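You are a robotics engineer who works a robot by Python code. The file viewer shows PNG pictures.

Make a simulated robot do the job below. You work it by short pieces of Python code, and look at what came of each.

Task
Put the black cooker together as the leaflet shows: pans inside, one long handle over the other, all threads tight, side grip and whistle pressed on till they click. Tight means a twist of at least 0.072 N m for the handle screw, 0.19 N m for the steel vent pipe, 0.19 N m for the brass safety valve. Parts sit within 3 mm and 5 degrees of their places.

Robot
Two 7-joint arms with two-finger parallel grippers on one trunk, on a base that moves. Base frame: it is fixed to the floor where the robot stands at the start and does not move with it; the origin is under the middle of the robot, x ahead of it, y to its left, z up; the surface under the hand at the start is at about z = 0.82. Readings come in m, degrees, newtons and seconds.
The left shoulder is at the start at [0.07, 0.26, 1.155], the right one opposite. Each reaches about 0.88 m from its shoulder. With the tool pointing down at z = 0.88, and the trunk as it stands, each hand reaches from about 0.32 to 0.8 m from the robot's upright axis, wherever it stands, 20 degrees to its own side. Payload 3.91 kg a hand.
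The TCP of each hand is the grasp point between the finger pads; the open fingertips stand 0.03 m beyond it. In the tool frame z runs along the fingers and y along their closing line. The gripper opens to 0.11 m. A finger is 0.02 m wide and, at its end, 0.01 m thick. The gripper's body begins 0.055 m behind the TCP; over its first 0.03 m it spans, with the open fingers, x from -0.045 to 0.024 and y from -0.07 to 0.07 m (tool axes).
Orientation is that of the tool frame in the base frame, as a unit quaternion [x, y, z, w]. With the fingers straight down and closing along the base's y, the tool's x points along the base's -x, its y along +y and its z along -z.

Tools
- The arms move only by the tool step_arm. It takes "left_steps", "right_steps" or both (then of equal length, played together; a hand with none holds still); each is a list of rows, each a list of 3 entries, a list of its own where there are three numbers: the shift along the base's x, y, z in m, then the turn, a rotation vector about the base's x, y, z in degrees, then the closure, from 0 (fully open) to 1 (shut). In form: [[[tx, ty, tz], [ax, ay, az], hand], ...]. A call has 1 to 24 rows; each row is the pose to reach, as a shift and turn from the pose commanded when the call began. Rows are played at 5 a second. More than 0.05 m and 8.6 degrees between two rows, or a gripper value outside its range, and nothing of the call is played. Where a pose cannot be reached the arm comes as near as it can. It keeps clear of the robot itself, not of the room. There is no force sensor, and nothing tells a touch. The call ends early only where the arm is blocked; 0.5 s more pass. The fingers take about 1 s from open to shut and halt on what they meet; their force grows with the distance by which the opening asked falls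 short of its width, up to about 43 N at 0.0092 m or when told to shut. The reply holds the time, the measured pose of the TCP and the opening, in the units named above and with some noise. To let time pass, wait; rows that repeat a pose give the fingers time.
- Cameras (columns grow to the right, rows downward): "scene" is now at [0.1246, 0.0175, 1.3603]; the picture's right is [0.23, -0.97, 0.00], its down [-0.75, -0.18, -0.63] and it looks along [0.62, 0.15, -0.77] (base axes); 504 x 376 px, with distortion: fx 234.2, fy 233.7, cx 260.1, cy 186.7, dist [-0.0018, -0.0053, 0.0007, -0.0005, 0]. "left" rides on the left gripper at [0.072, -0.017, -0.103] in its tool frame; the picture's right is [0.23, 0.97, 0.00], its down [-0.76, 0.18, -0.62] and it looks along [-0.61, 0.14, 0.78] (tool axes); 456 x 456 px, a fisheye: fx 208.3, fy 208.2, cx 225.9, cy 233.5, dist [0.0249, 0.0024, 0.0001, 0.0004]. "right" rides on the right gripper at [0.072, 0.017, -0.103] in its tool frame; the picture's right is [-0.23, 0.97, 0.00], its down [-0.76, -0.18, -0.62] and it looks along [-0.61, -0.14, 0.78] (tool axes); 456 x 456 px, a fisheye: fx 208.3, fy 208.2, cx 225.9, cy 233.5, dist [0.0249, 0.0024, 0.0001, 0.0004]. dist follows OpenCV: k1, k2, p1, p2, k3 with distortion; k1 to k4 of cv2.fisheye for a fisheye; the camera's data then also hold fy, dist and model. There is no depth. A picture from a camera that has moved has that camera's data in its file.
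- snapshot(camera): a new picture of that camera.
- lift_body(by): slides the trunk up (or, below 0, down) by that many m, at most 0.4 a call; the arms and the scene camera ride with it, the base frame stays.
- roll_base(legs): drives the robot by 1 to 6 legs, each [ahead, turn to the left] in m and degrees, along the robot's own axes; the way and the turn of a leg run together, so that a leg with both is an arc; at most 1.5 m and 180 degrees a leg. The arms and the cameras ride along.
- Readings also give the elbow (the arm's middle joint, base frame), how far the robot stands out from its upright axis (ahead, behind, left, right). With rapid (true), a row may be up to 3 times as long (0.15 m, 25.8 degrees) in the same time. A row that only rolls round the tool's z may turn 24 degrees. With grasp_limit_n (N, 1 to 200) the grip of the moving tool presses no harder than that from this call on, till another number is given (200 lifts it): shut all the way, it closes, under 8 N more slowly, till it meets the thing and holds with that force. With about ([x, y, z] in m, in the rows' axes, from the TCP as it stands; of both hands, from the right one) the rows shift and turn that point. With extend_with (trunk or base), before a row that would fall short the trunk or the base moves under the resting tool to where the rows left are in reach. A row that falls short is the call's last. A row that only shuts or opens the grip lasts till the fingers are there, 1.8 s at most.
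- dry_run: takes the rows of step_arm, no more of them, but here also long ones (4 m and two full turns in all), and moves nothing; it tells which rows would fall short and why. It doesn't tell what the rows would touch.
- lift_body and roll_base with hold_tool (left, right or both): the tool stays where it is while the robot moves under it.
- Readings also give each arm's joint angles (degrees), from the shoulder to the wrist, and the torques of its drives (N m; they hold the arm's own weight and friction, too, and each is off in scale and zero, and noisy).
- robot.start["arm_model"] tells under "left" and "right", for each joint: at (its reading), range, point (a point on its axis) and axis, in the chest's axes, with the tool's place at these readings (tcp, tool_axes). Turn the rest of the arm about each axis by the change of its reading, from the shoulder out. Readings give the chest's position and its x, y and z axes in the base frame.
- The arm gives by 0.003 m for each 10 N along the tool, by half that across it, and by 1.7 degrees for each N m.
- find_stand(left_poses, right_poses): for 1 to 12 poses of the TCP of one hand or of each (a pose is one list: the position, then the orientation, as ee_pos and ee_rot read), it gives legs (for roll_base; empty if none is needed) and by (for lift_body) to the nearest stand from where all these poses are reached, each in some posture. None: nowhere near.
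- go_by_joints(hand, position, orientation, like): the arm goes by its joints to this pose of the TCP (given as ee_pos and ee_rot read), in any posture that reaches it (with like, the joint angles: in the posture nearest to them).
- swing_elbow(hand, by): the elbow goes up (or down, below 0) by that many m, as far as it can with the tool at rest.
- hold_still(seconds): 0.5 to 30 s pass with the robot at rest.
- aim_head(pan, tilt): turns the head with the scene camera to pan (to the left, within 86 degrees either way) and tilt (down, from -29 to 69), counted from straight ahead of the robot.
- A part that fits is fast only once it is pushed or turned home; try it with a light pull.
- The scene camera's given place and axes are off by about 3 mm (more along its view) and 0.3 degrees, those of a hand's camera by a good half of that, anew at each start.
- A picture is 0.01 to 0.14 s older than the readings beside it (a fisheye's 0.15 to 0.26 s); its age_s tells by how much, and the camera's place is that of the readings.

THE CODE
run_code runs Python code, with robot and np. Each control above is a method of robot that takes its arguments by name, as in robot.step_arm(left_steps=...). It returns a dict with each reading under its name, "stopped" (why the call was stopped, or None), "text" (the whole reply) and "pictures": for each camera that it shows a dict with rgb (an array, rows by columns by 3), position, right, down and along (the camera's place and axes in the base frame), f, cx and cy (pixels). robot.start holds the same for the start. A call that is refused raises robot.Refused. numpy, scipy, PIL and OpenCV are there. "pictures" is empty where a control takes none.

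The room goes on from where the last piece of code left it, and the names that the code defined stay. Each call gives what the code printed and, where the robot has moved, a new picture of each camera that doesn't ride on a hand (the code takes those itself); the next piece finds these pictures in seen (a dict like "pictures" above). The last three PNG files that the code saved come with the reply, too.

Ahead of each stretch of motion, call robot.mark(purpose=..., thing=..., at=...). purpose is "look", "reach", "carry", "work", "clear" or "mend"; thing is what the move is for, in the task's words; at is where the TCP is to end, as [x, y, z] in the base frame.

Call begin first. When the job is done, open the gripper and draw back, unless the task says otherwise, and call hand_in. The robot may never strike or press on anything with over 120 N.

Request:
begin()

```text
The code runs in /workdir/runs/start0.
clock: 0.0
left_ee_pos: [0.5267, 0.2638, 1.143]
left_ee_rot: [0.001, 1.0, 0.0, 0.0]
left_opening: 0.1099
left_joint angles: [135.5, 26.8, -119.5, 91.9, -83.6, 39.4, 146.6]
left_joint torques: [20.2, -2.38, 5.84, -3.13, -0.07, -0.03, 0.08]
left_elbow: [0.3277, 0.4061, 1.3954]
right_ee_pos: [0.3634, -0.1301, 1.206]
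right_ee_rot: [0.001, 1.0, 0.0, -0.001]
right_opening: 0.1099
right_joint angles: [141.1, 21.8, -90.1, 116.8, -83.6, 50.8, -172.0]
right_joint torques: [14.32, 1.06, 4.77, -5.41, 0.2, 0.15, 0.22]
right_elbow: [0.2992, -0.3753, 1.4368]
trunk travel left (down, up): [-0.665, 0.275]
robot x, y, heading: [-0.0021, 0.0029, -0.0]
stands out: [0.581, 0.284, 0.488, 0.429]
chest position: [-0.0011, 0.0017, 1.1547]
chest axes: [[1.0, 0.0, -0.0002], [0.0, 1.0, 0.0], [0.0002, 0.0, 1.0]]
head pan, tilt: [13.2, 50.6]
at 0 s; pictures: scene
```

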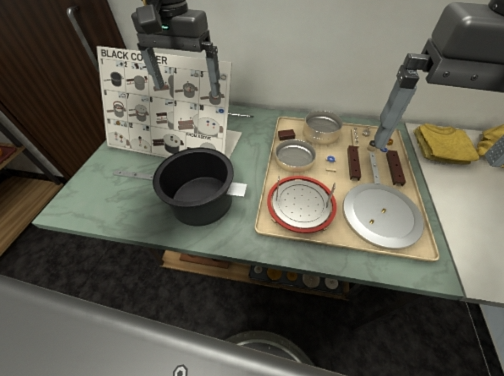

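```python
import numpy as np, cv2
from PIL import Image
print(robot.start.keys())
print(robot.start['arm_model'])
P={}
for c in ['scene','left','right']:
    r=robot.snapshot(camera=c)
    p=r['pictures'][c]
    P[c]=p
    print({k:v for k,v in p.items() if k!='rgb'})
    Image.fromarray(p['rgb']).resize((p['rgb'].shape[1]*3,p['rgb'].shape[0]*3),Image.LANCZOS).save(f'{c}0.png')
```

```text
dict_keys(['stopped', 'text', 'clock', 'left_ee_pos', 'left_ee_rot', 'left_opening', 'left_joint angles', 'left_joint torques', 'left_elbow', 'right_ee_pos', 'right_ee_rot', 'right_opening', 'right_joint angles', 'right_joint torques', 'right_elbow', 'trunk travel left (down, up)', 'robot x, y, heading', 'stands out', 'chest position', 'chest axes', 'head pan, tilt', 'pictures', 'arm_model'])
{'left': {'at': [135.53, 26.84, -119.52, 91.9, -83.65, 39.39, 146.59], 'range': [[-66.0, 170.0], [-23.0, 147.0], [-147.0, 147.0], [2.0, 144.0], [-84.0, 84.0], [-115.0, 115.0], [-172.0, 172.0]], 'point': [[0.0698, 0.1877, 0.0001], [0.0698, 0.2601, 0.0001], [0.1408, 0.3113, 0.0724], [0.3257, 0.4069, 0.2391], [0.4863, 0.2365, 0.2388], [0.5274, 0.2636, 0.1789], [0.5274, 0.2636, 0.1239]], 'axis': [[0.0, -1.0, 0.0], [-0.7137, 0.0, 0.7004], [-0.625, -0.4515, -0.6369], [0.4653, 0.4397, -0.7682], [-0.6454, -0.4254, -0.6344], [-0.5505, 0.8348, 0.0003], [0.0005, -0.0001, 1.0]], 'slides': [False, False, False, False, False, False, False], 'tcp': [0.5273, 0.2636, -0.0111], 'tool_axes': [[-1.0, 0.0, 0.0005], [0.0, 1.0, 0.0001], [-0.0005, 0.0001, -1.0]]}, 'right': {'at': [141.14, 21.76, -90.11, 116.79, -83.65, 50.82, -172.0], 'range': [[-66.0, 170.0], [-23.0, 147.0], [-147.0, 147.0], [2.0, 144.0], [-84.0, 84.0], [-115.0, 115.0], [-172.0, 172.0]], 'point': [[0.0698, -0.1878, 0.0001], [0.0698, -0.2602, 0.0001], [0.136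, -0.3023, 0.0822], [0.2976, -0.3717, 0.2827], [0.3045, -0.1378, 0.2906], [0.364, -0.1294, 0.2416], [0.364, -0.1293, 0.1866]], 'axis': [[0.0, -1.0, 0.0], [0.7787, 0.0, -0.6274], [0.5827, -0.3707, 0.7232], [-0.7783, 0.0018, 0.6279], [0.6256, 0.0876, 0.7752], [-0.1394, 0.9902, 0.0006], [0.0, 0.0006, -1.0]], 'slides': [False, False, False, False, False, False, False], 'tcp': [0.364, -0.1293, 0.0516], 'tool_axes': [[-1.0, -0.0003, 0.0], [-0.0003, 1.0, 0.0006], [0.0, 0.0006, -1.0]]}}
{'position': array([0.1246, 0.0175, 1.3603]), 'right': array([ 0.2291, -0.9734,  0.    ]), 'down': array([-0.7525, -0.1771, -0.6344]), 'along': array([ 0.6175,  0.1453, -0.773 ]), 'f': 234.2, 'cx': 260.1, 'cy': 186.7, 'fy': 233.7, 'dist': array([-0.0018, -0.0053,  0.0007, -0.0005,  0.    ]), 'model': 'radial', 'age_s': 0.033}
{'position': array([0.4551, 0.2465, 1.2478]), 'right': array([-2.264e-01,  9.740e-01, -3.000e-04]), 'down': array([0.7624, 0.1775, 0.6222]), 'along': array([ 0.6061,  0.1406, -0.7828]), 'f': 208.3, 'cx': 225.9, 'cy': 233.5, 'fy': 208.2, 'dist': array([0.0249, 0.0024, 0.0001, 0.0004]), 'model': 'fisheye', 'age_s': 0.181}
{'position': array([ 0.2928, -0.1134,  1.3085]), 'right': array([2.254e-01, 9.743e-01, 4.000e-04]), 'down': array([ 0.7623, -0.1766,  0.6227]), 'along': array([ 0.6068, -0.1401, -0.7824]), 'f': 208.3, 'cx': 225.9, 'cy': 233.5, 'fy': 208.2, 'dist': array([0.0249, 0.0024, 0.0001, 0.0004]), 'model': 'fisheye', 'age_s': 0.177}
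at 0 s; pictures: scene0.png, left0.png, right0.png
```

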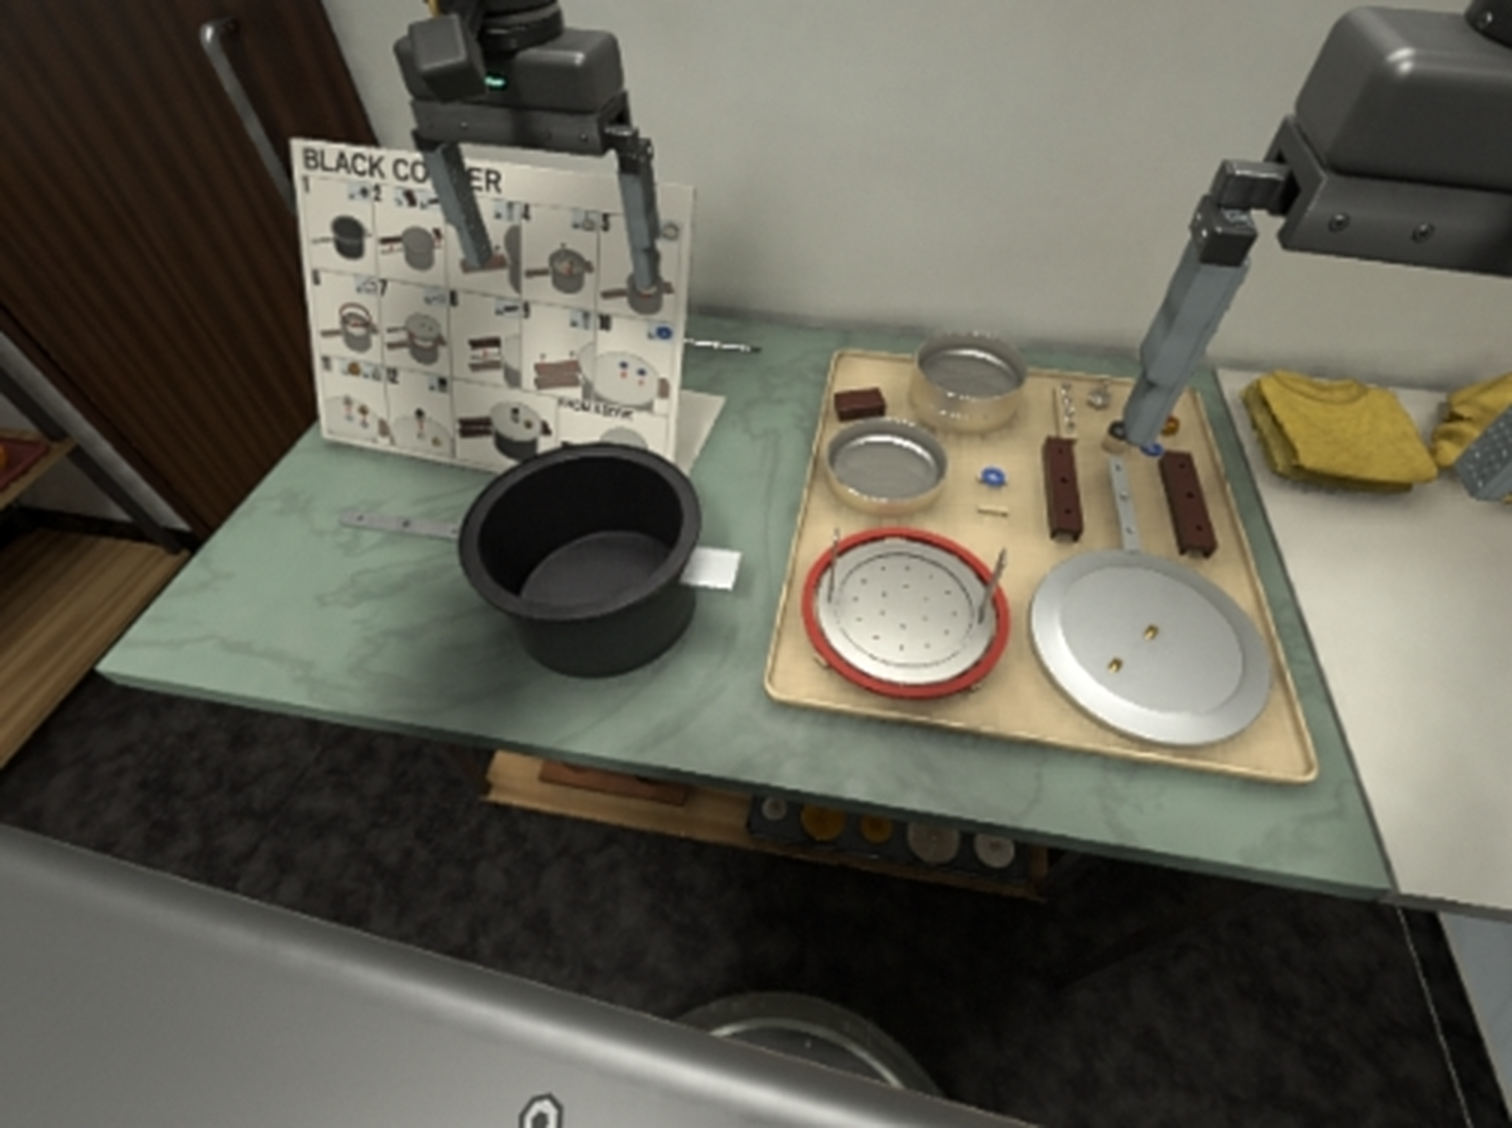

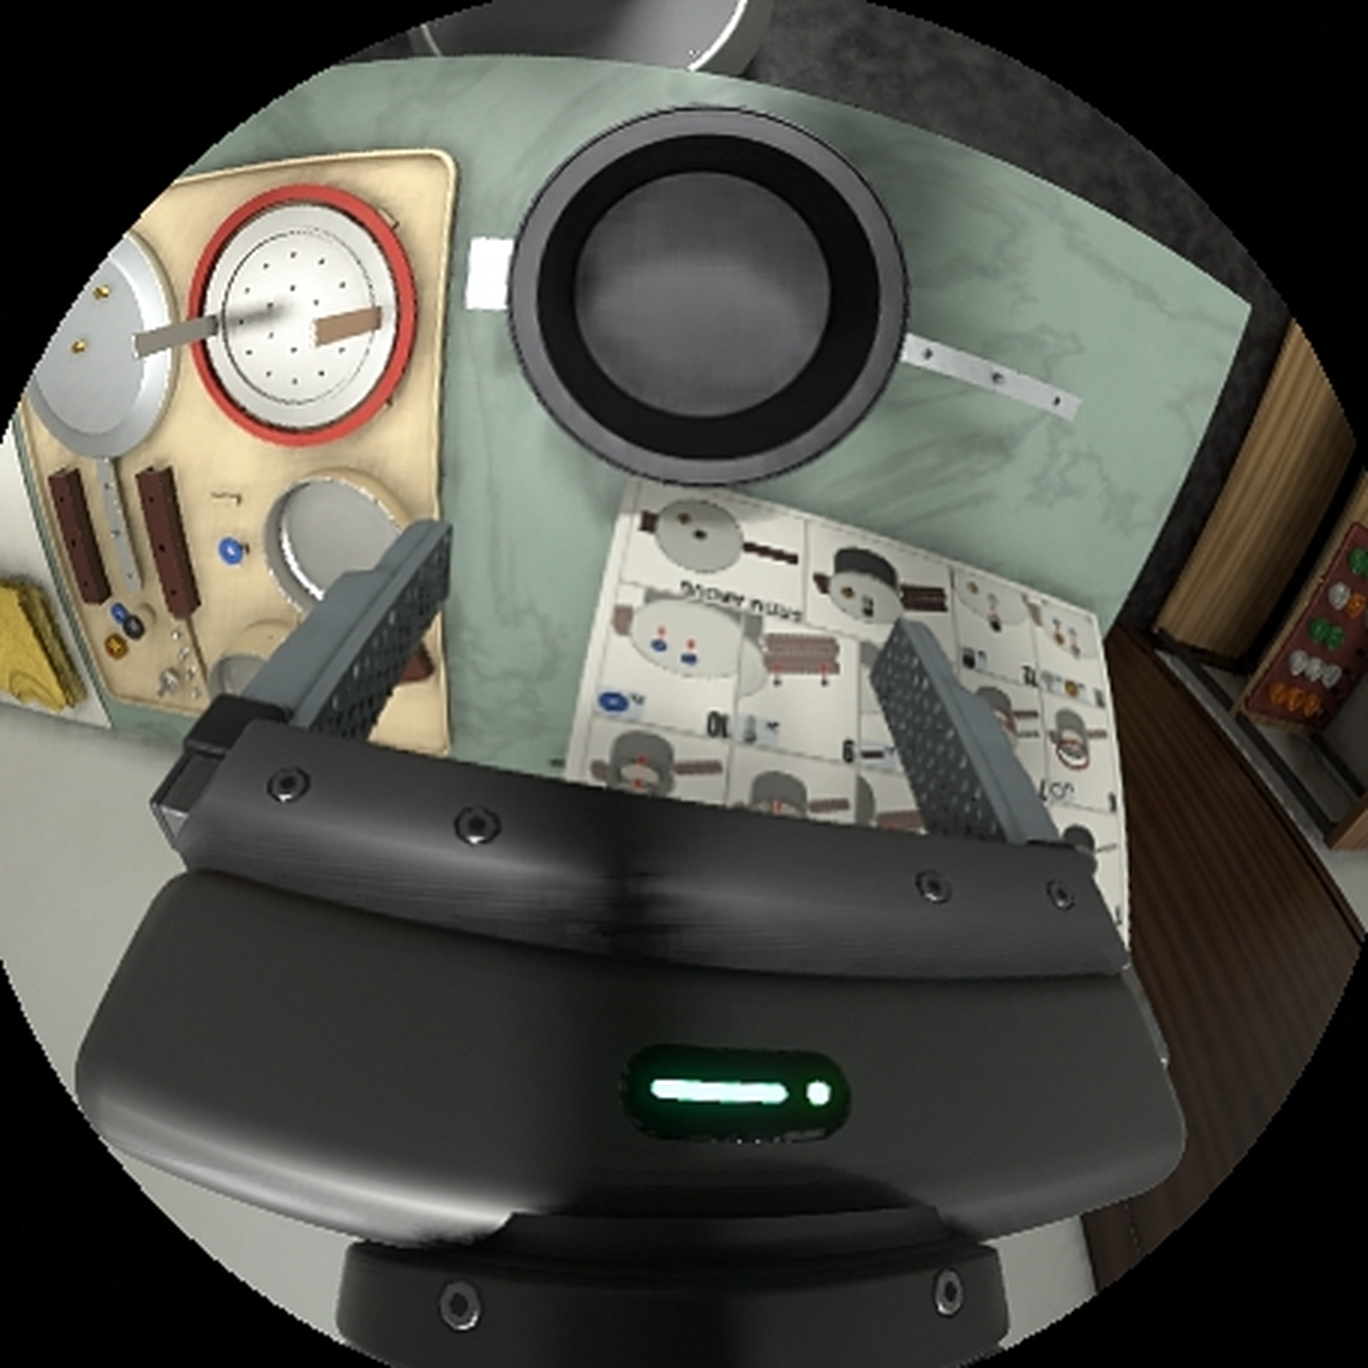

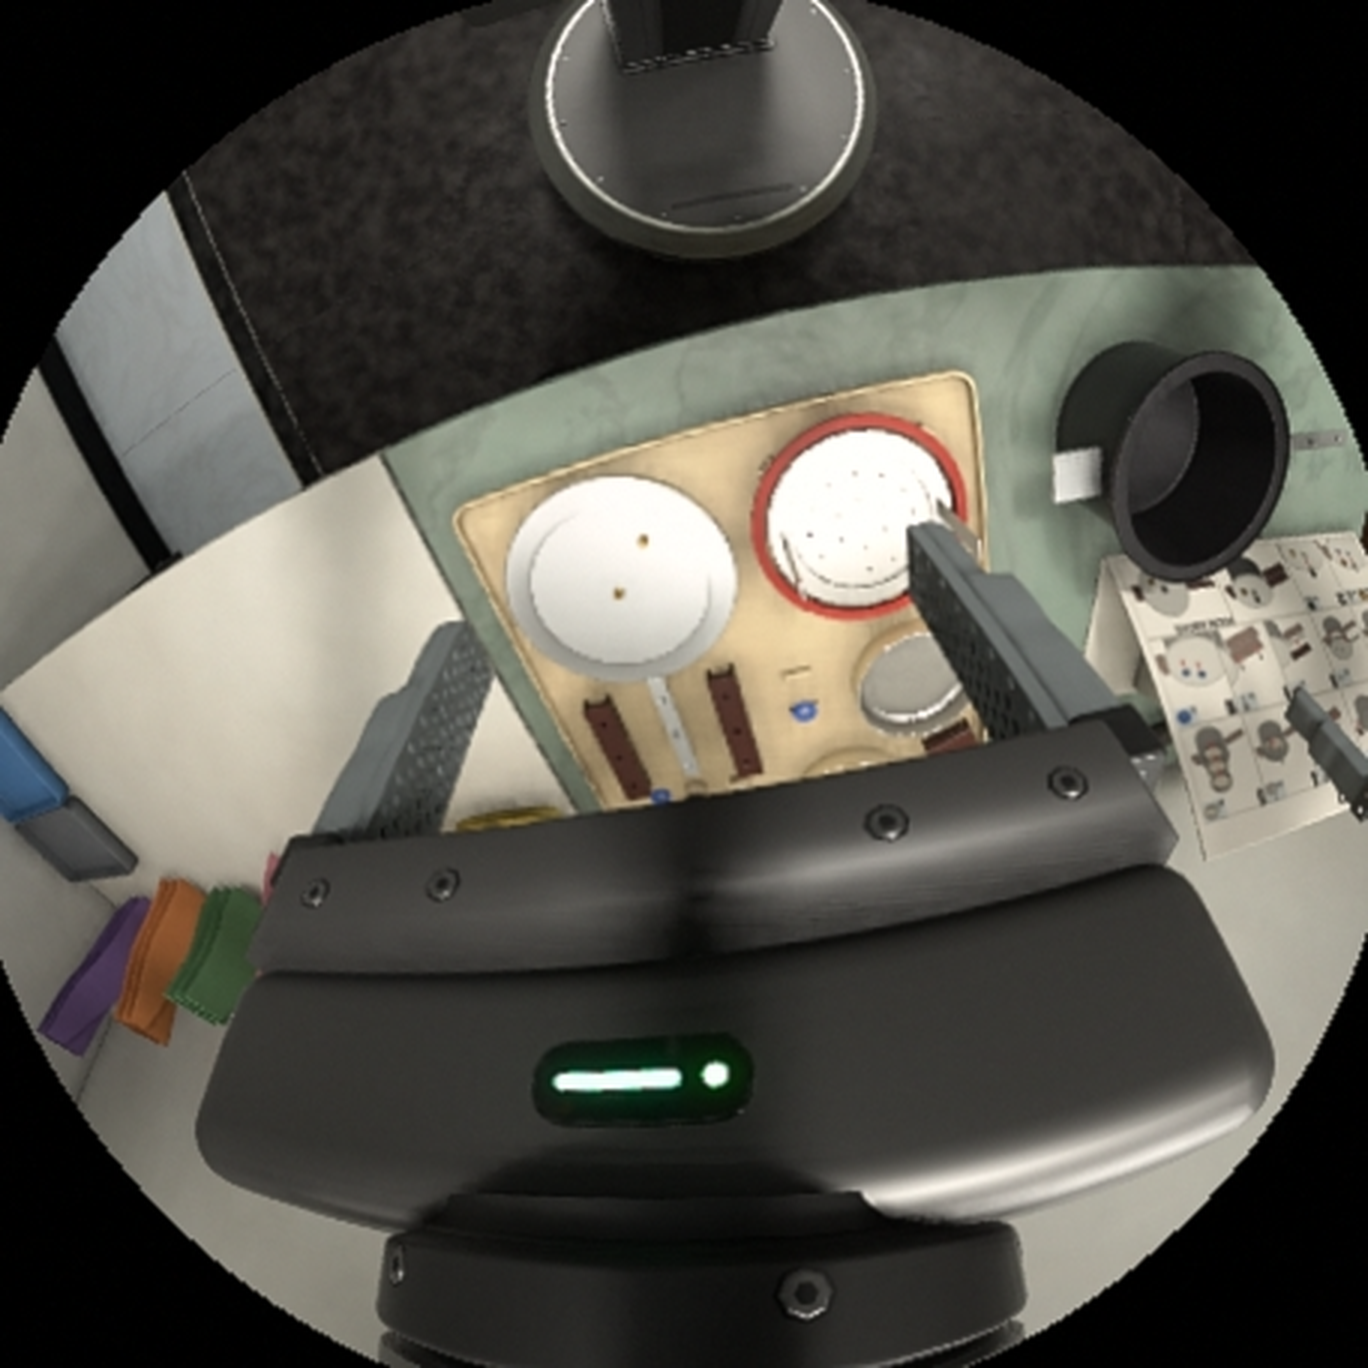

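```python
import time
lib = r'''
import numpy as np, cv2, pickle
from PIL import Image, ImageDraw
from scipy.spatial.transform import Rotation as Rot
def camR(p):
    R=np.array([p['right'],p['down'],p['along']],float).T
    u,s,vt=np.linalg.svd(R); return u@vt
def Kof(p): return np.array([[p['f'],0,p['cx']],[0,p.get('fy',p['f']),p['cy']],[0,0,1.]])
def proj(p,X):
    X=np.asarray(X,float); sh=X.shape[:-1]; X=X.reshape(-1,3)
    c=(X-p['position'])@camR(p)
    d=p['dist']
    if p['model']=='fisheye':
        r=np.hypot(c[:,0],c[:,1])+1e-12; th=np.arctan2(r,c[:,2])
        td=th*(1+d[0]*th**2+d[1]*th**4+d[2]*th**6+d[3]*th**8)
        x=td*c[:,0]/r; y=td*c[:,1]/r
    else:
        z=np.maximum(c[:,2],1e-6)
        a=c[:,0]/z; b=c[:,1]/z; r2=a*a+b*b
        k=1+d[0]*r2+d[1]*r2**2+d[4]*r2**3
        x=a*k+2*d[2]*a*b+d[3]*(r2+2*a*a); y=b*k+d[2]*(r2+2*b*b)+2*d[3]*a*b
        x=np.where(r2>4,1e3,x)
    return np.stack([p['f']*x+p['cx'],p['fy']*y+p['cy']],-1).reshape(sh+(2,))
def ray(p,uv):
    uv=np.asarray(uv,float); sh=uv.shape[:-1]; uv=uv.reshape(-1,2)
    d=p['dist']
    if p['model']=='fisheye':
        x=(uv[:,0]-p['cx'])/p['f']; y=(uv[:,1]-p['cy'])/p['fy']; td=np.hypot(x,y)+1e-12
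        th=td.copy()
        for i in range(20): th=td/(1+d[0]*th**2+d[1]*th**4+d[2]*th**6+d[3]*th**8)
        c=np.stack([np.sin(th)*x/td,np.sin(th)*y/td,np.cos(th)],-1)
    else:
        n=cv2.undistortPoints(uv.reshape(-1,1,2),Kof(p),np.array(d,float)).reshape(-1,2)
        c=np.c_[n,np.ones(len(n))]; c/=np.linalg.norm(c,axis=1)[:,None]
    return (c@camR(p).T).reshape(sh+(3,))
def onz(p,uv,z):
    r=ray(p,uv); t=(z-p['position'][2])/r[...,2]
    return p['position']+r*t[...,None]
def onplane(p,uv,o,n):
    r=ray(p,uv); t=((np.array(o)-p['position'])@n)/(r@n)
    return p['position']+r*t[...,None]
def tri(obs):
    A=np.zeros((3,3)); b=np.zeros(3)
    for p,uv in obs:
        r=ray(p,uv); M=np.eye(3)-np.outer(r,r); A+=M; b+=M@p['position']
    X=np.linalg.solve(A,b)
    return X,[float(np.round(np.linalg.norm(proj(p,X)-uv),2)) for p,uv in obs]
def planeview(p,o,ex,ey,w,h,res):
    # o top-left, ex right, ey down
    u,v=np.meshgrid(np.arange(int(w/res))*res,np.arange(int(h/res))*res)
    X=np.array(o)+u[...,None]*np.array(ex)+v[...,None]*np.array(ey)
    m=proj(p,X).astype(np.float32)
    return cv2.remap(np.asarray(p['rgb'],np.float32),m[...,0],m[...,1],cv2.INTER_CUBIC)
def u8(a): return np.clip(a,0,255).astype(np.uint8)
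def save(a,n): Image.fromarray(u8(np.asarray(a))).save(n)
def top(p,x0,x1,y0,y1,z,res=0.0005,grid=0.01):
    # view from above: up=+x, left=+y
    a=u8(planeview(p,[x1,y1,z],[0,-1,0],[-1,0,0],y1-y0,x1-x0,res)).copy()
    if grid:
        H,W=a.shape[:2]
        for x in np.arange(np.ceil(x0/grid)*grid,x1,grid):
            v=int(round((x1-x)/res)); cv2.line(a,(0,v),(8,v),(0,255,255),1); cv2.putText(a,'%.3f'%x,(9,v+4),0,0.35,(0,255,255),1)
        for i,y in enumerate(np.arange(np.ceil(y0/grid)*grid,y1,grid)):
            u=int(round((y1-y)/res)); cv2.line(a,(u,0),(u,8),(0,255,255),1); cv2.putText(a,'%.3f'%y,(u-18,20+12*(i%2)),0,0.35,(0,255,255),1)
    return a
def crop(p,u0,v0,u1,v1,s=6,tick=10,gam=1.0,pts=None,lines=None):
    a=np.asarray(p['rgb'],np.float32)
    u,v=np.meshgrid(u0+np.arange(int((u1-u0)*s))/s,v0+np.arange(int((v1-v0)*s))/s)
    b=cv2.remap(a,u.astype(np.float32),v.astype(np.float32),cv2.INTER_CUBIC)
    b=u8(255*(np.clip(b,0,255)/255)**gam).copy()
    if tick:
        for x in range(int(np.ceil(u0/tick)*tick),int(u1),tick):
            X=int((x-u0)*s); cv2.line(b,(X,0),(X,8),(0,255,255),1); cv2.putText(b,str(x),(X-10,20),0,0.38,(0,255,255),1)
        for y in range(int(np.ceil(v0/tick)*tick),int(v1),tick):
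            Y=int((y-v0)*s); cv2.line(b,(0,Y),(8,Y),(0,255,255),1); cv2.putText(b,str(y),(9,Y+4),0,0.38,(0,255,255),1)
    if pts is not None:
        for q in proj(p,np.array(pts).reshape(-1,3)):
            cv2.circle(b,(int(round((q[0]-u0)*s)),int(round((q[1]-v0)*s))),2,(255,0,255),-1)
    if lines is not None:
        for L in lines:
            q=(proj(p,np.array(L))-[u0,v0])*s
            cv2.polylines(b,[np.round(q*16).astype(np.int32)],False,(0,255,0),1,cv2.LINE_AA,4)
    return b
def around(p,X,r=30,s=12,**k):
    q=proj(p,X); u=int(round(q[0])); v=int(round(q[1]))
    return crop(p,u-r,v-r,u+r,v+r,s,**k)
def circ(c,r,n=90):
    t=np.linspace(0,2*np.pi,n); return np.array(c)+r*np.c_[np.cos(t),np.sin(t),0*t]
def hcat(L):
    H=max(a.shape[0] for a in L)
    return np.hstack([np.pad(u8(a),((0,H-a.shape[0]),(0,4),(0,0))) for a in L])
def vcat(L):
    W=max(a.shape[1] for a in L)
    return np.vstack([np.pad(u8(a),((0,4),(0,W-a.shape[1]),(0,0))) for a in L])
def pinview(p,X,fov=40,n=900,up=(0,0,1),gam=1.0):
    a=np.array(X)-p['position']; a/=np.linalg.norm(a)
    r=np.cross(a,up); r/=np.linalg.norm(r); d=np.cross(a,r)
    t=np.tan(np.radians(fov/2))
    b=planeview(p,p['position']+a-t*r-t*d,r,d,2*t,2*t,2*t/n)
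    return u8(255*(np.clip(b,0,255)/255)**gam)
'''
open('lib.py','w').write(lib); exec(lib)
def snap(c,n=6):
    L=[];ps=[]
    for i in range(n):
        r=robot.snapshot(camera=c); p=r['pictures'][c]; L.append(p['rgb'].astype(np.float32)); ps.append(p)
    q=dict(ps[-1]); q['rgb']=np.mean(L,0)
    for k in ['position','right','down','along']: q[k]=np.mean([p[k] for p in ps],0)
    q['cam']=c
    return q
t=time.time()
S0=snap('scene',10);L0=snap('left',10);R0=snap('right',10)
print(time.time()-t)
r=robot.snapshot(camera='scene'); print(r.keys()); print(r['text'])
save(crop(S0,90,35,245,170,9),'a.png')
save(crop(L0,180,150,390,320,7,tick=0)[::-1,::-1],'b.png')
save(crop(S0,250,100,445,265,7),'c.png')
```

```text
10.75678539276123
dict_keys(['stopped', 'text', 'taken', 'pictures'])
taken
at 0 s; pictures: a.png, b.png, c.png
```

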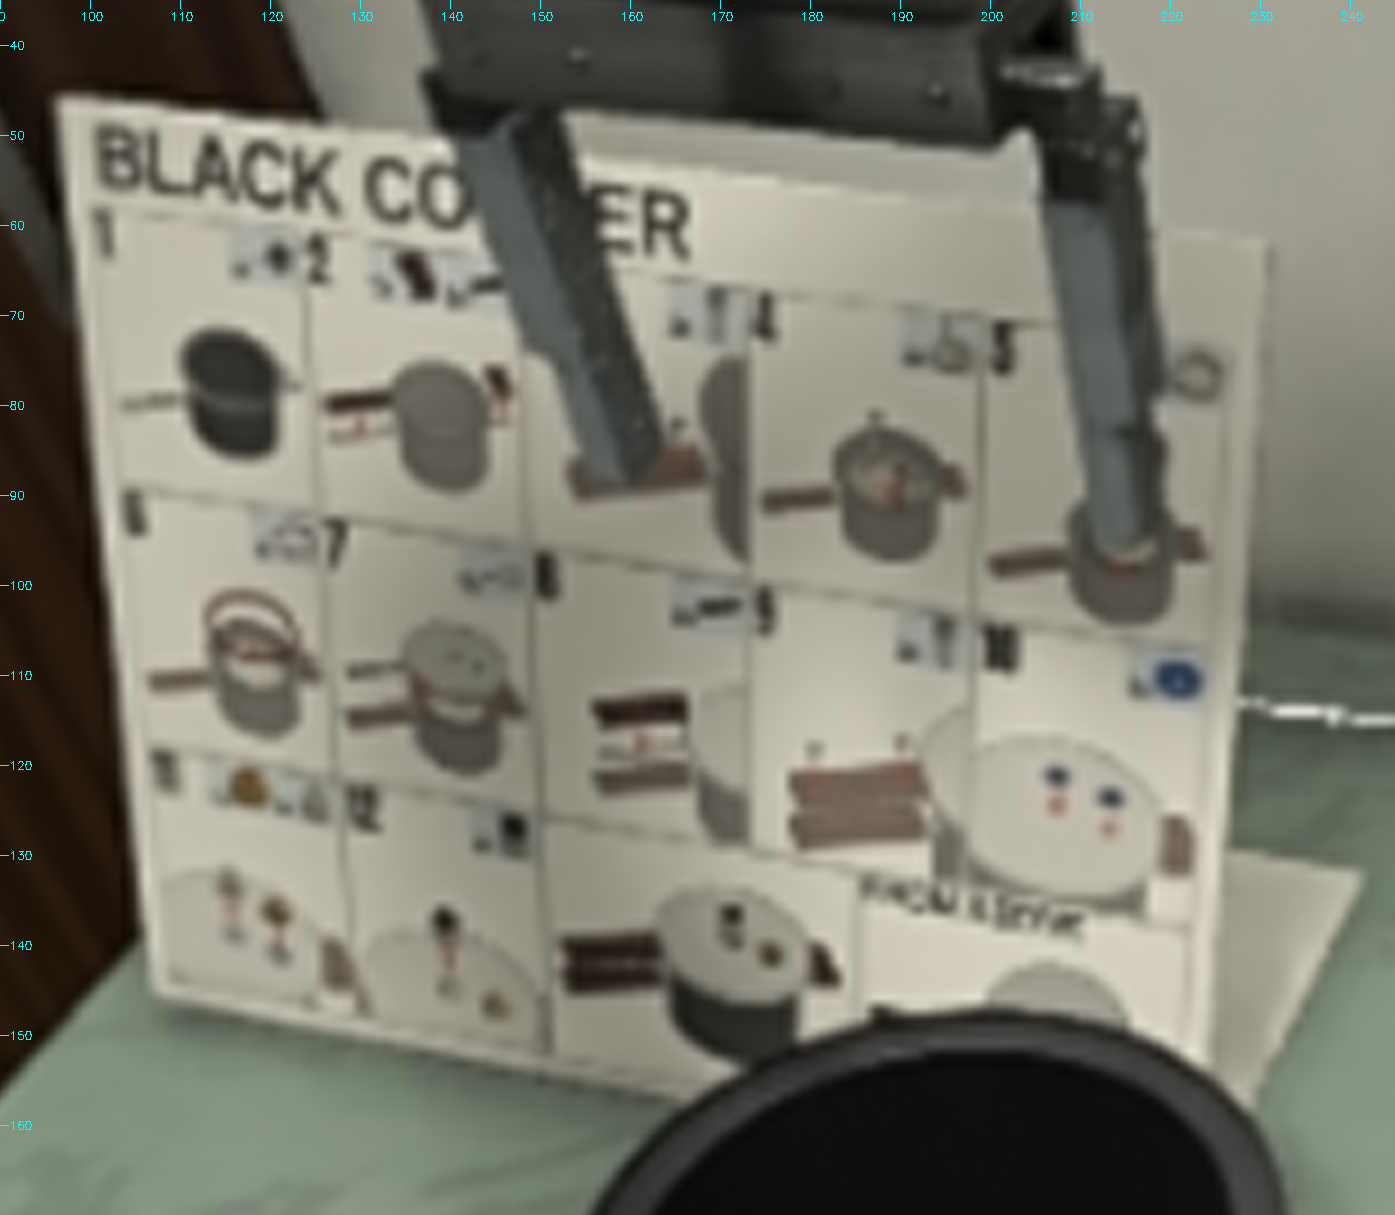

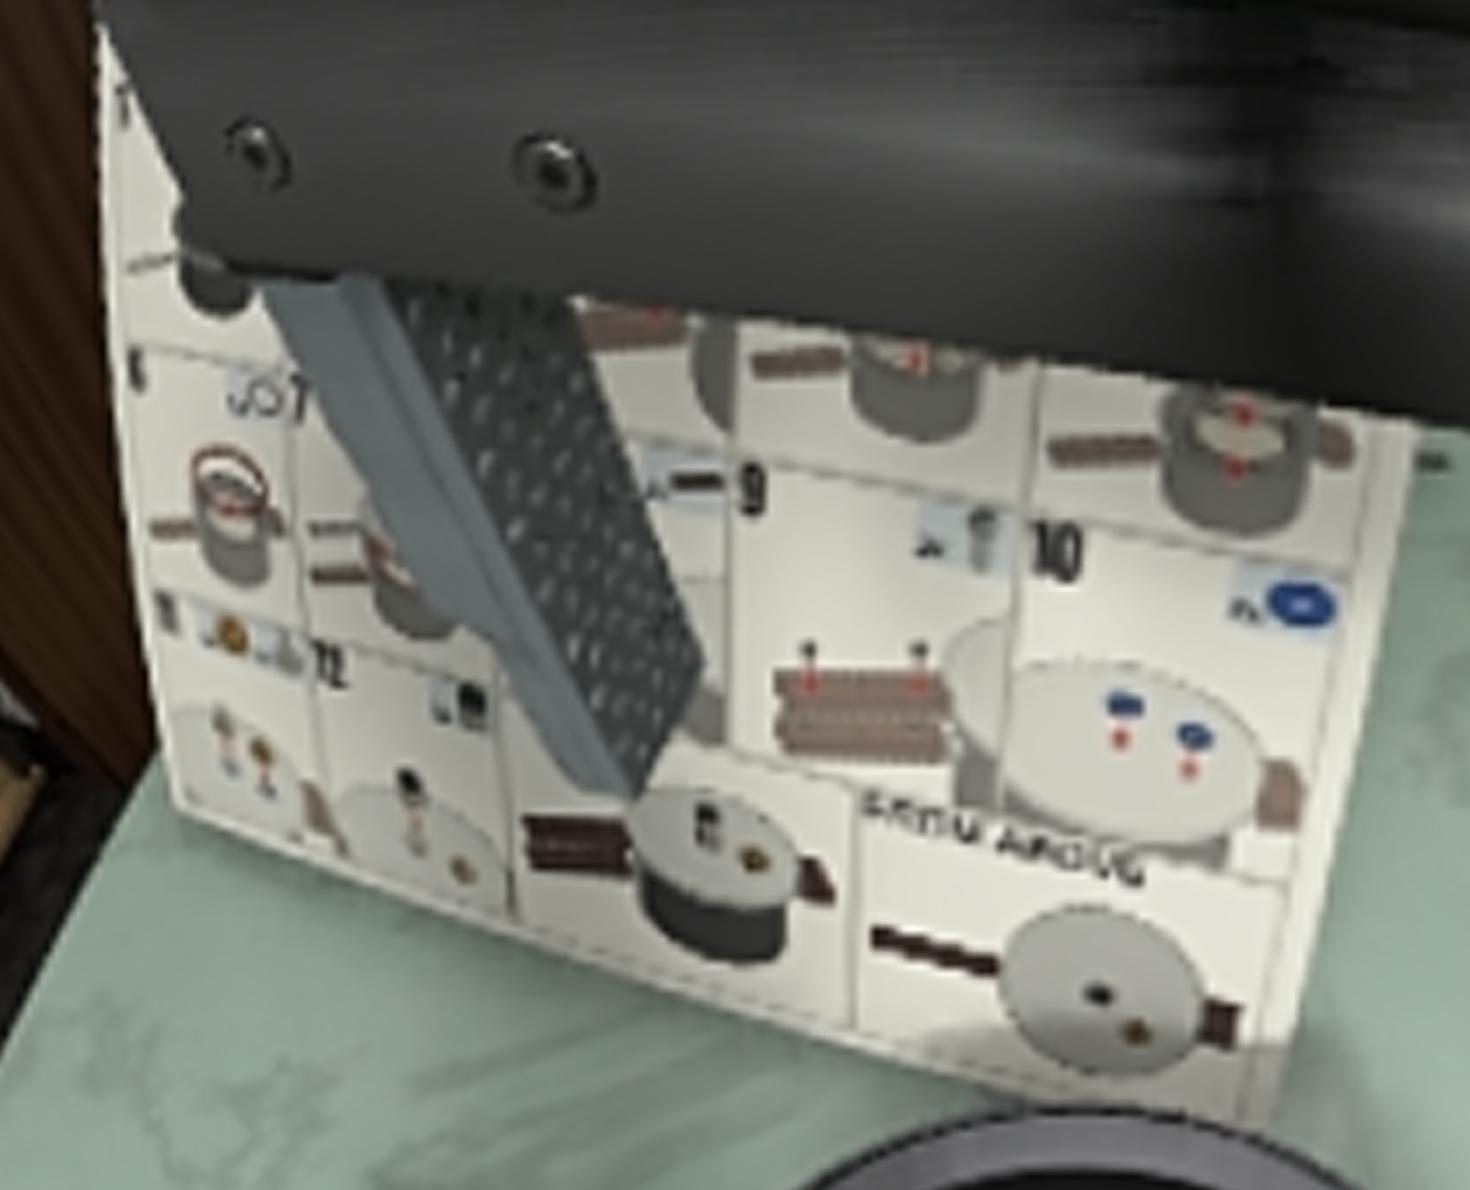

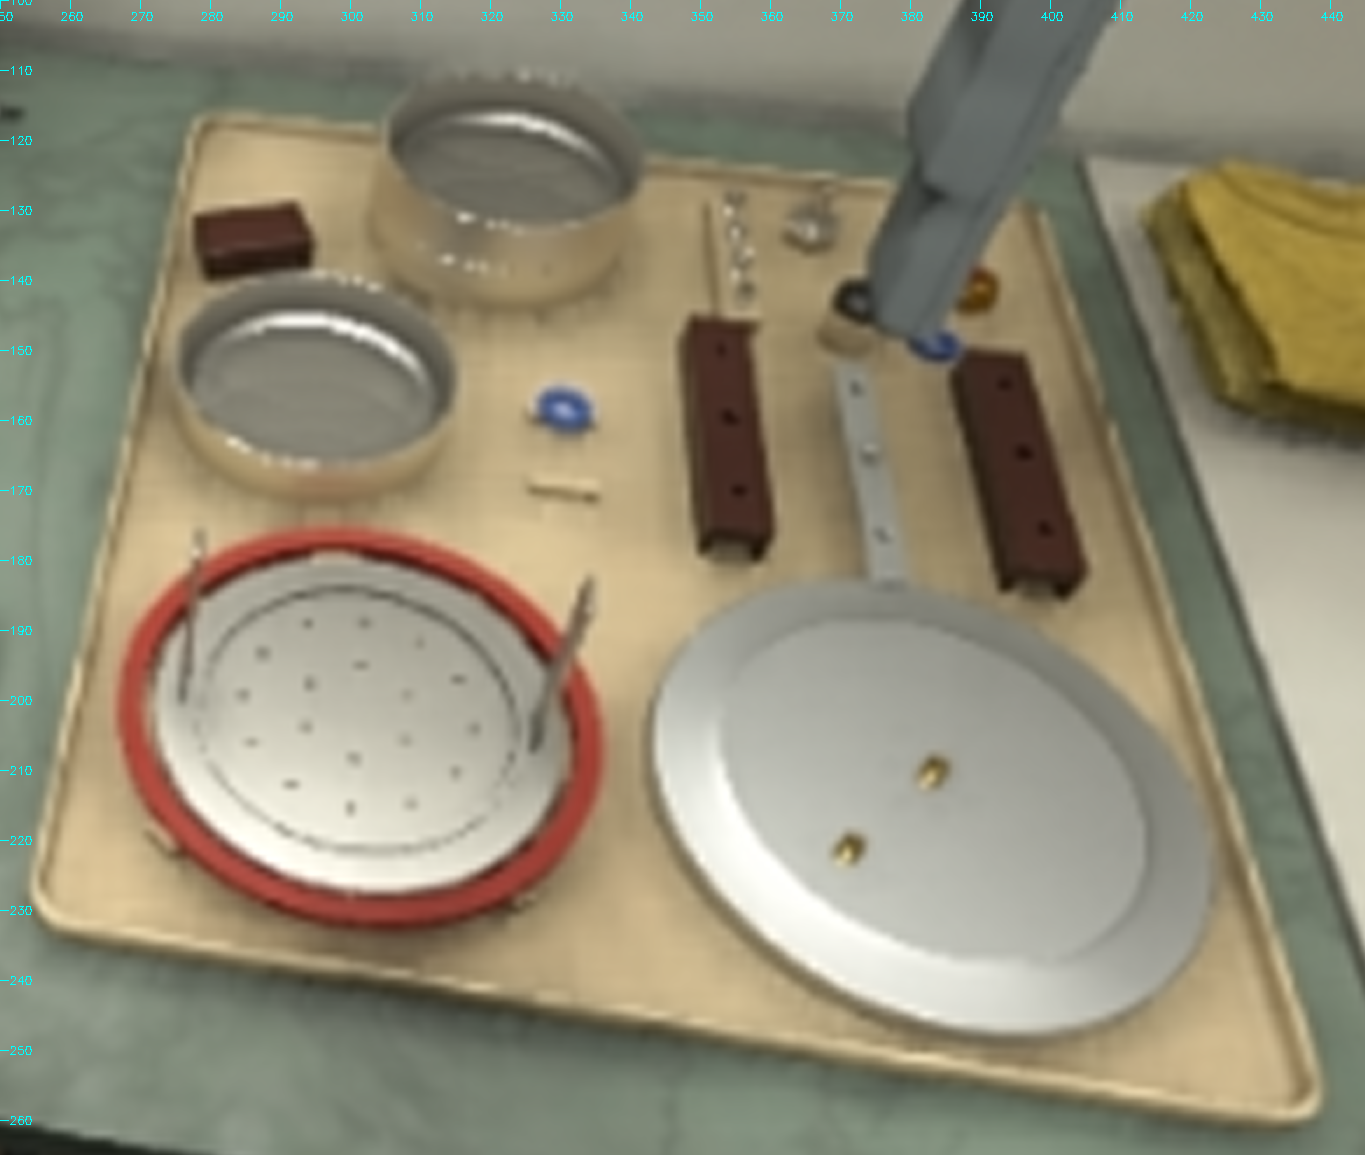

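```python
save(top(S0,0.3,0.92,-0.42,0.7,0.825,0.0008,0.05),'a.png')
save(top(L0,0.3,0.92,-0.42,0.7,0.825,0.0008,0.05),'b.png')
save(top(R0,0.3,0.92,-0.42,0.7,0.825,0.0008,0.05),'c.png')
for n,s,l in [('leaf TL',(96,45.7),None)]: pass
print(tri([(S0,(107,145.5)),(L0,(365,204))]))
print(tri([(S0,(96,45.7)),(L0,(376,317))]))
print(tri([(S0,(231,61.5)),(R0,(402,286))]))
print(tri([(S0,(383,210.5)),(R0,(206.5,198)),(L0,(26.5,115.5))]))
print(tri([(S0,(371,221)),(R0,(214.5,180)),(L0,(33.7,97.5))]))
```

```text
(array([0.59212101, 0.64728141, 0.8451596 ]), [1.11, 1.15])
(array([0.71491708, 0.62098366, 1.10208119]), [3.86, 3.82])
(array([0.73139563, 0.23810377, 1.08966372]), [2.55, 2.28])
(array([ 0.52794333, -0.21725784,  0.84768358]), [0.43, 0.17, 0.52])
(array([ 0.48559948, -0.18447312,  0.84930162]), [0.77, 0.71, 0.33])
at 0 s; pictures: a.png, b.png, c.png
```

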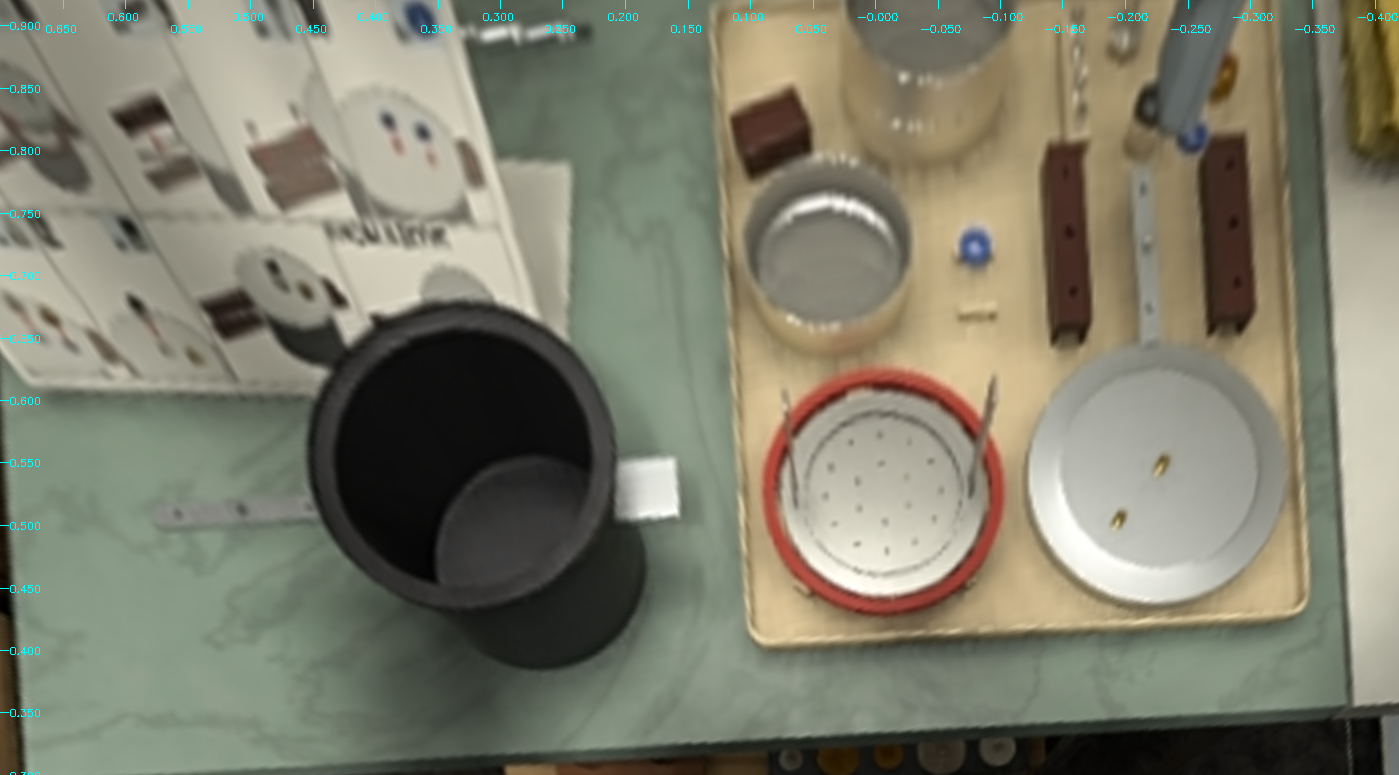

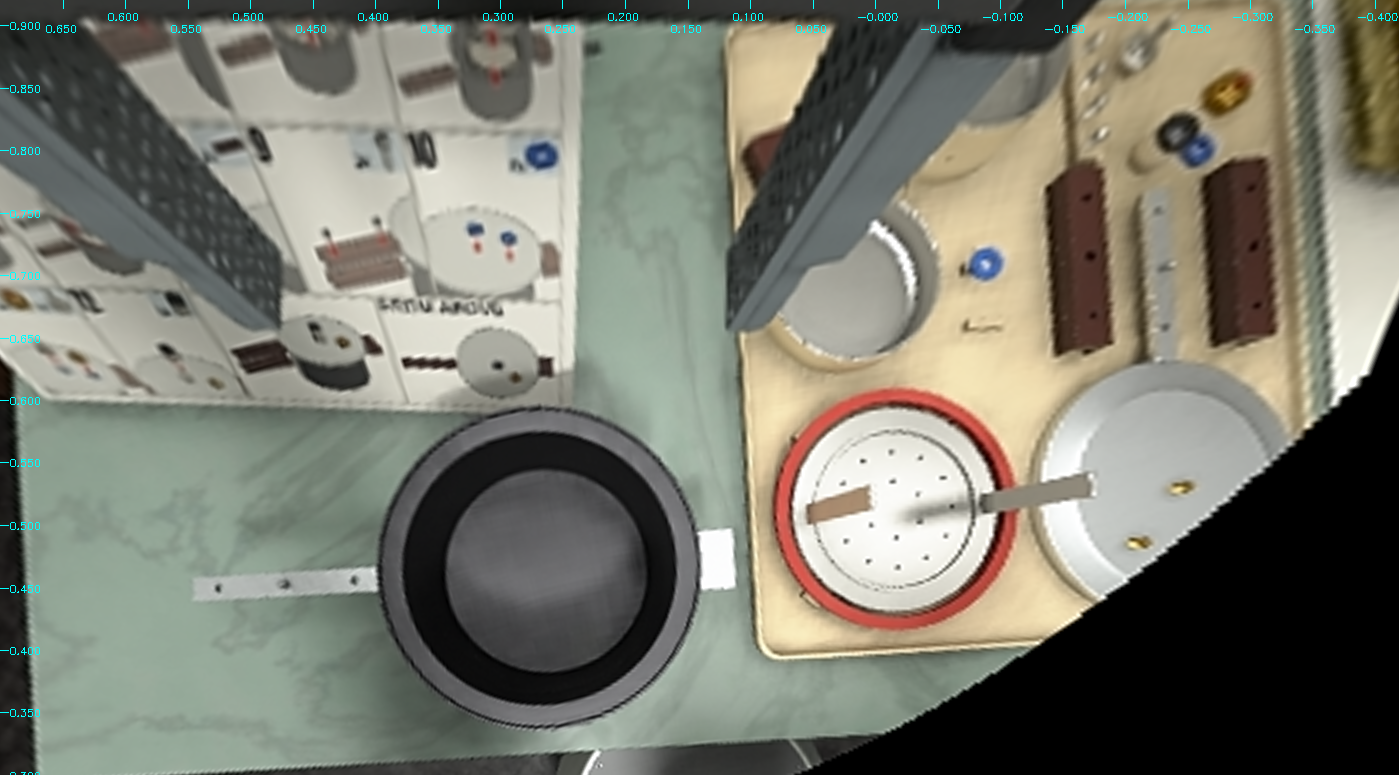

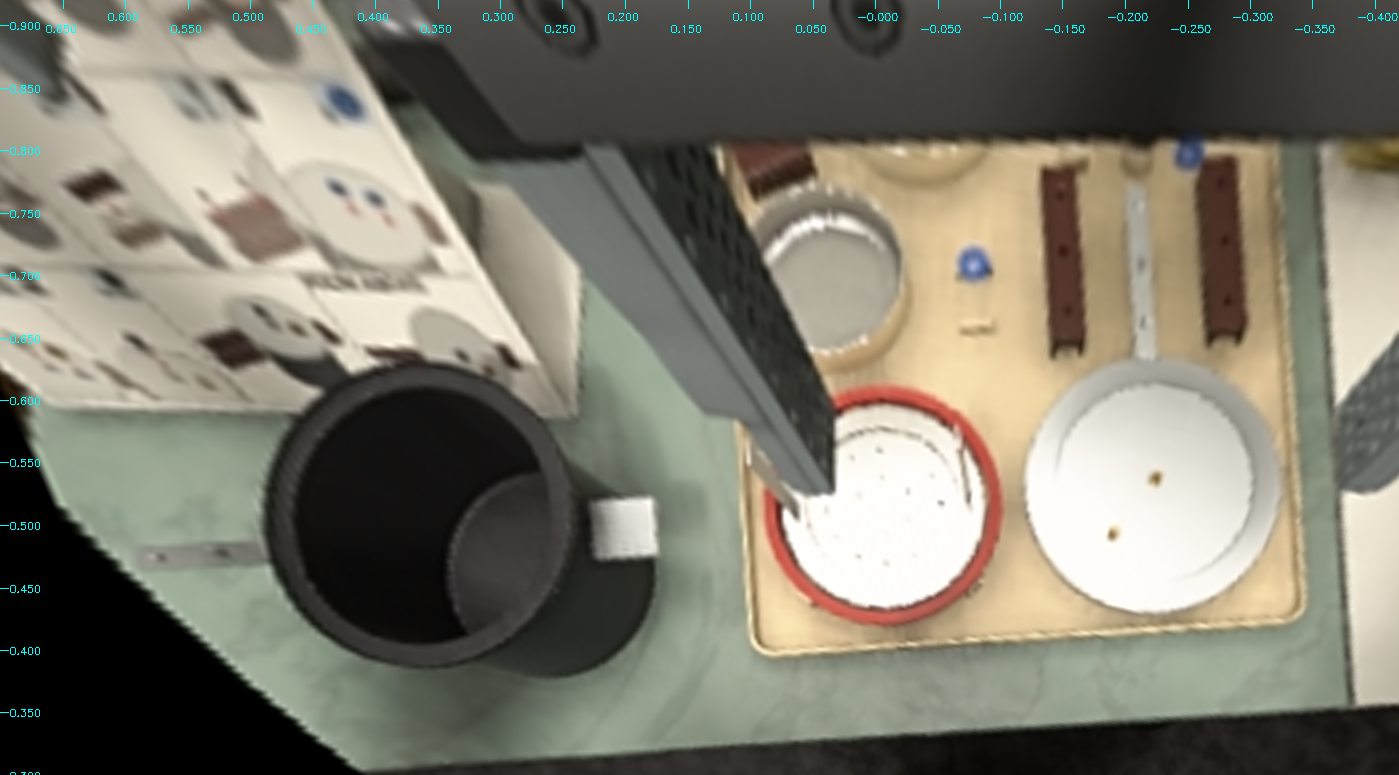

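```python
lib2 = r'''
from scipy.spatial.transform import Slerp
from scipy.optimize import least_squares
AM=robot.start['arm_model']
DOWN=Rot.from_quat([0,1,0,0])
def Rz(a): return Rot.from_euler('z',a,degrees=True)
def Ry(a): return Rot.from_euler('y',a,degrees=True)
def Rx(a): return Rot.from_euler('x',a,degrees=True)
def D(yaw): return Rz(yaw)*DOWN
def yaw_of(R):
    x=-R.as_matrix()[:,0]; return np.degrees(np.arctan2(x[1],x[0]))
def fk_chest(h,q,allpts=False):
    m=AM[h]; R=np.eye(3); t=np.zeros(3); pts=[];axs=[]
    for i in range(7):
        a=np.array(m['axis'][i]); a/=np.linalg.norm(a); p=np.array(m['point'][i])
        pts.append(R@p+t); axs.append(R@a)
        Ri=Rot.from_rotvec(a*np.radians(q[i]-m['at'][i])).as_matrix()
        t=t+R@(p-Ri@p); R=R@Ri
    pos=R@np.array(m['tcp'])+t; Rt=R@np.array(m['tool_axes']).T
    return (pos,Rt,np.array(pts),np.array(axs)) if allpts else (pos,Rt)
def ik(h,pos,R,chest,head,q0,w=1e-4):
    C=Rz(head).as_matrix(); p=C.T@(np.array(pos)-chest); Rt=C.T@R.as_matrix()
    rg=np.array(AM[h]['range']); q0=np.clip(q0,rg[:,0]+.01,rg[:,1]-.01)
    def f(q):
        a,b=fk_chest(h,q); return np.r_[(a-p)*5,Rot.from_matrix(b@Rt.T).as_rotvec(),w*(q-q0)/10]
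    s=least_squares(f,q0,bounds=(rg[:,0],rg[:,1]),x_scale=10,max_nfev=60)
    return s.x,np.linalg.norm(s.fun[:3])/5,np.degrees(np.linalg.norm(s.fun[3:6]))
def upd(r):
    global last
    if 'left_ee_pos' in r: last=r
    return r
def mpos(h): return np.array(last[h+'_ee_pos'])
def mrot(h): return Rot.from_quat(last[h+'_ee_rot'])
def show(hs=('left','right')):
    for h in hs:
        R=mrot(h); z=R.as_matrix()[:,2]
        print(h,'pos',mpos(h).round(4),'err(mm)',((mpos(h)-CMD[h][0])*1000).round(1),'rerr',(R*CMD[h][1].inv()).as_rotvec(degrees=True).round(2),'yaw %.1f'%yaw_of(R),'open',last[h+'_opening'])
        print('   q',last[h+'_joint angles'],'tq',last[h+'_joint torques'])
    print('   t',last['clock'],'stopped',last['stopped'],'chest',last['chest position'],'base',last['robot x, y, heading'])
def path(h,wps,v=0.035,w=7.5,ease=True,n=None,start=None):
    """wps: list of (pos,Rot,grip); returns list of poses with smooth speed"""
    P=[start if start is not None else tuple(CMD[h])]
    for p,R,g in wps:
        P.append((np.array(p,float) if p is not None else P[-1][0],R if R is not None else P[-1][1],g if g is not None else P[-1][2]))
    L=[max(np.linalg.norm(b[0]-a[0])/v,(b[1]*a[1].inv()).magnitude()*57.3/w,1e-3) for a,b in zip(P,P[1:])]
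    T=np.r_[0,np.cumsum(L)]
    if n is None: n=int(np.ceil(T[-1]+(1.5 if ease and T[-1]>1.5 else 0)))
    n=max(n,1)
    wt=np.ones(n)
    if ease and n>=4: wt[[0,-1]]=0.45; wt[[1,-2]]=0.85
    s=np.cumsum(wt)/wt.sum()*T[-1]
    out=[]
    for x in s:
        i=min(np.searchsorted(T,x-1e-9)-1,len(L)-1); i=max(i,0); f=min((x-T[i])/L[i],1)
        a,b=P[i],P[i+1]
        out.append((a[0]+f*(b[0]-a[0]),Rot.from_rotvec(f*(b[1]*a[1].inv()).as_rotvec())*a[1],a[2]+f*(b[2]-a[2])))
    return out
def rows(h,poses):
    p0,R0,_=CMD[h]
    return [[[float(x) for x in p-p0],[float(x) for x in (R*R0.inv()).as_rotvec(degrees=True)],float(np.clip(g,0,1))] for p,R,g in poses]
def play(left=None,right=None,**kw):
    T={k:list(v) for k,v in (('left',left),('right',right)) if v}
    n=max(len(v) for v in T.values())
    for k in T: T[k]+=[T[k][-1]]*(n-len(T[k]))
    i=0
    while i<n:
        j=min(i+24,n)
        r=upd(robot.step_arm(**{k+'_steps':rows(k,v[i:j]) for k,v in T.items()},**kw))
        for k,v in T.items(): CMD[k]=list(v[j-1])
        LOG.append(r)
        if r['stopped']:
            print('STOPPED',r['stopped']); print(r['text']); return r
        i=j
    return r
def go(h,p=None,R=None,g=None,v=0.035,w=7.5,n=None,**kw):
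    return play(**{h:path(h,[(p,R,g)],v,w,n=n)},**kw)
def dry(h,poses):
    r=robot.dry_run(**{h+'_steps':rows(h,poses)}); return r['text']
def G(opening): return 1-opening/0.11
'''
open('lib2.py','w').write(lib2); exec(lib2)
last=robot.start; LOG=[]
CMD={h:[mpos(h),DOWN,0.0] for h in ['left','right']}
show()
pl=path('left',[([0.565,0.45,1.125],Ry(-55)*DOWN,0)])
print(len(pl),dry('left',pl))
print(robot.find_stand(right_poses=[[0.87,-0.2,0.87,0,1,0,0],[0.84,-0.28,0.87,0,1,0,0],[0.455,0.46,0.97,0,1,0,0],[0.52,-0.22,0.87,0,1,0,0]]))
save(crop(S0,130,235,400,376,5,gam=0.5),'a.png')
save(pinview(L0,[0.8,-0.2,0.84],26,1000),'b.png')
save(crop(R0,100,0,400,180,4,gam=0.5),'c.png')
```

```text
left pos [0.5267 0.2638 1.143 ] err(mm) [0. 0. 0.] rerr [ 0.    0.   -0.11] yaw -0.1 open 0.1099
   q [135.5, 26.8, -119.5, 91.9, -83.6, 39.4, 146.6] tq [20.2, -2.38, 5.84, -3.13, -0.07, -0.03, 0.08]
right pos [ 0.3634 -0.1301  1.206 ] err(mm) [0. 0. 0.] rerr [ 0.    0.11 -0.11] yaw -0.1 open 0.1099
   q [141.1, 21.8, -90.1, 116.8, -83.6, 50.8, -172.0] tq [14.32, 1.06, 4.77, -5.41, 0.2, 0.15, 0.22]
   t 0.0 stopped None chest [-0.0011, 0.0017, 1.1547] base [-0.0021, 0.0029, -0.0]
9 every row is in reach
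{'stopped': None, 'text': 'legs: [[0.0, 26.6], [0.1677, 0.0], [0.0, 33.4]]\nby: 0.1', 'legs': [[0.0, 26.6], [0.1677, 0.0], [0.0, 33.4]], 'by': 0.1, 'pictures': {}}
at 0 s; pictures: scene, a.png, b.png, c.png
```

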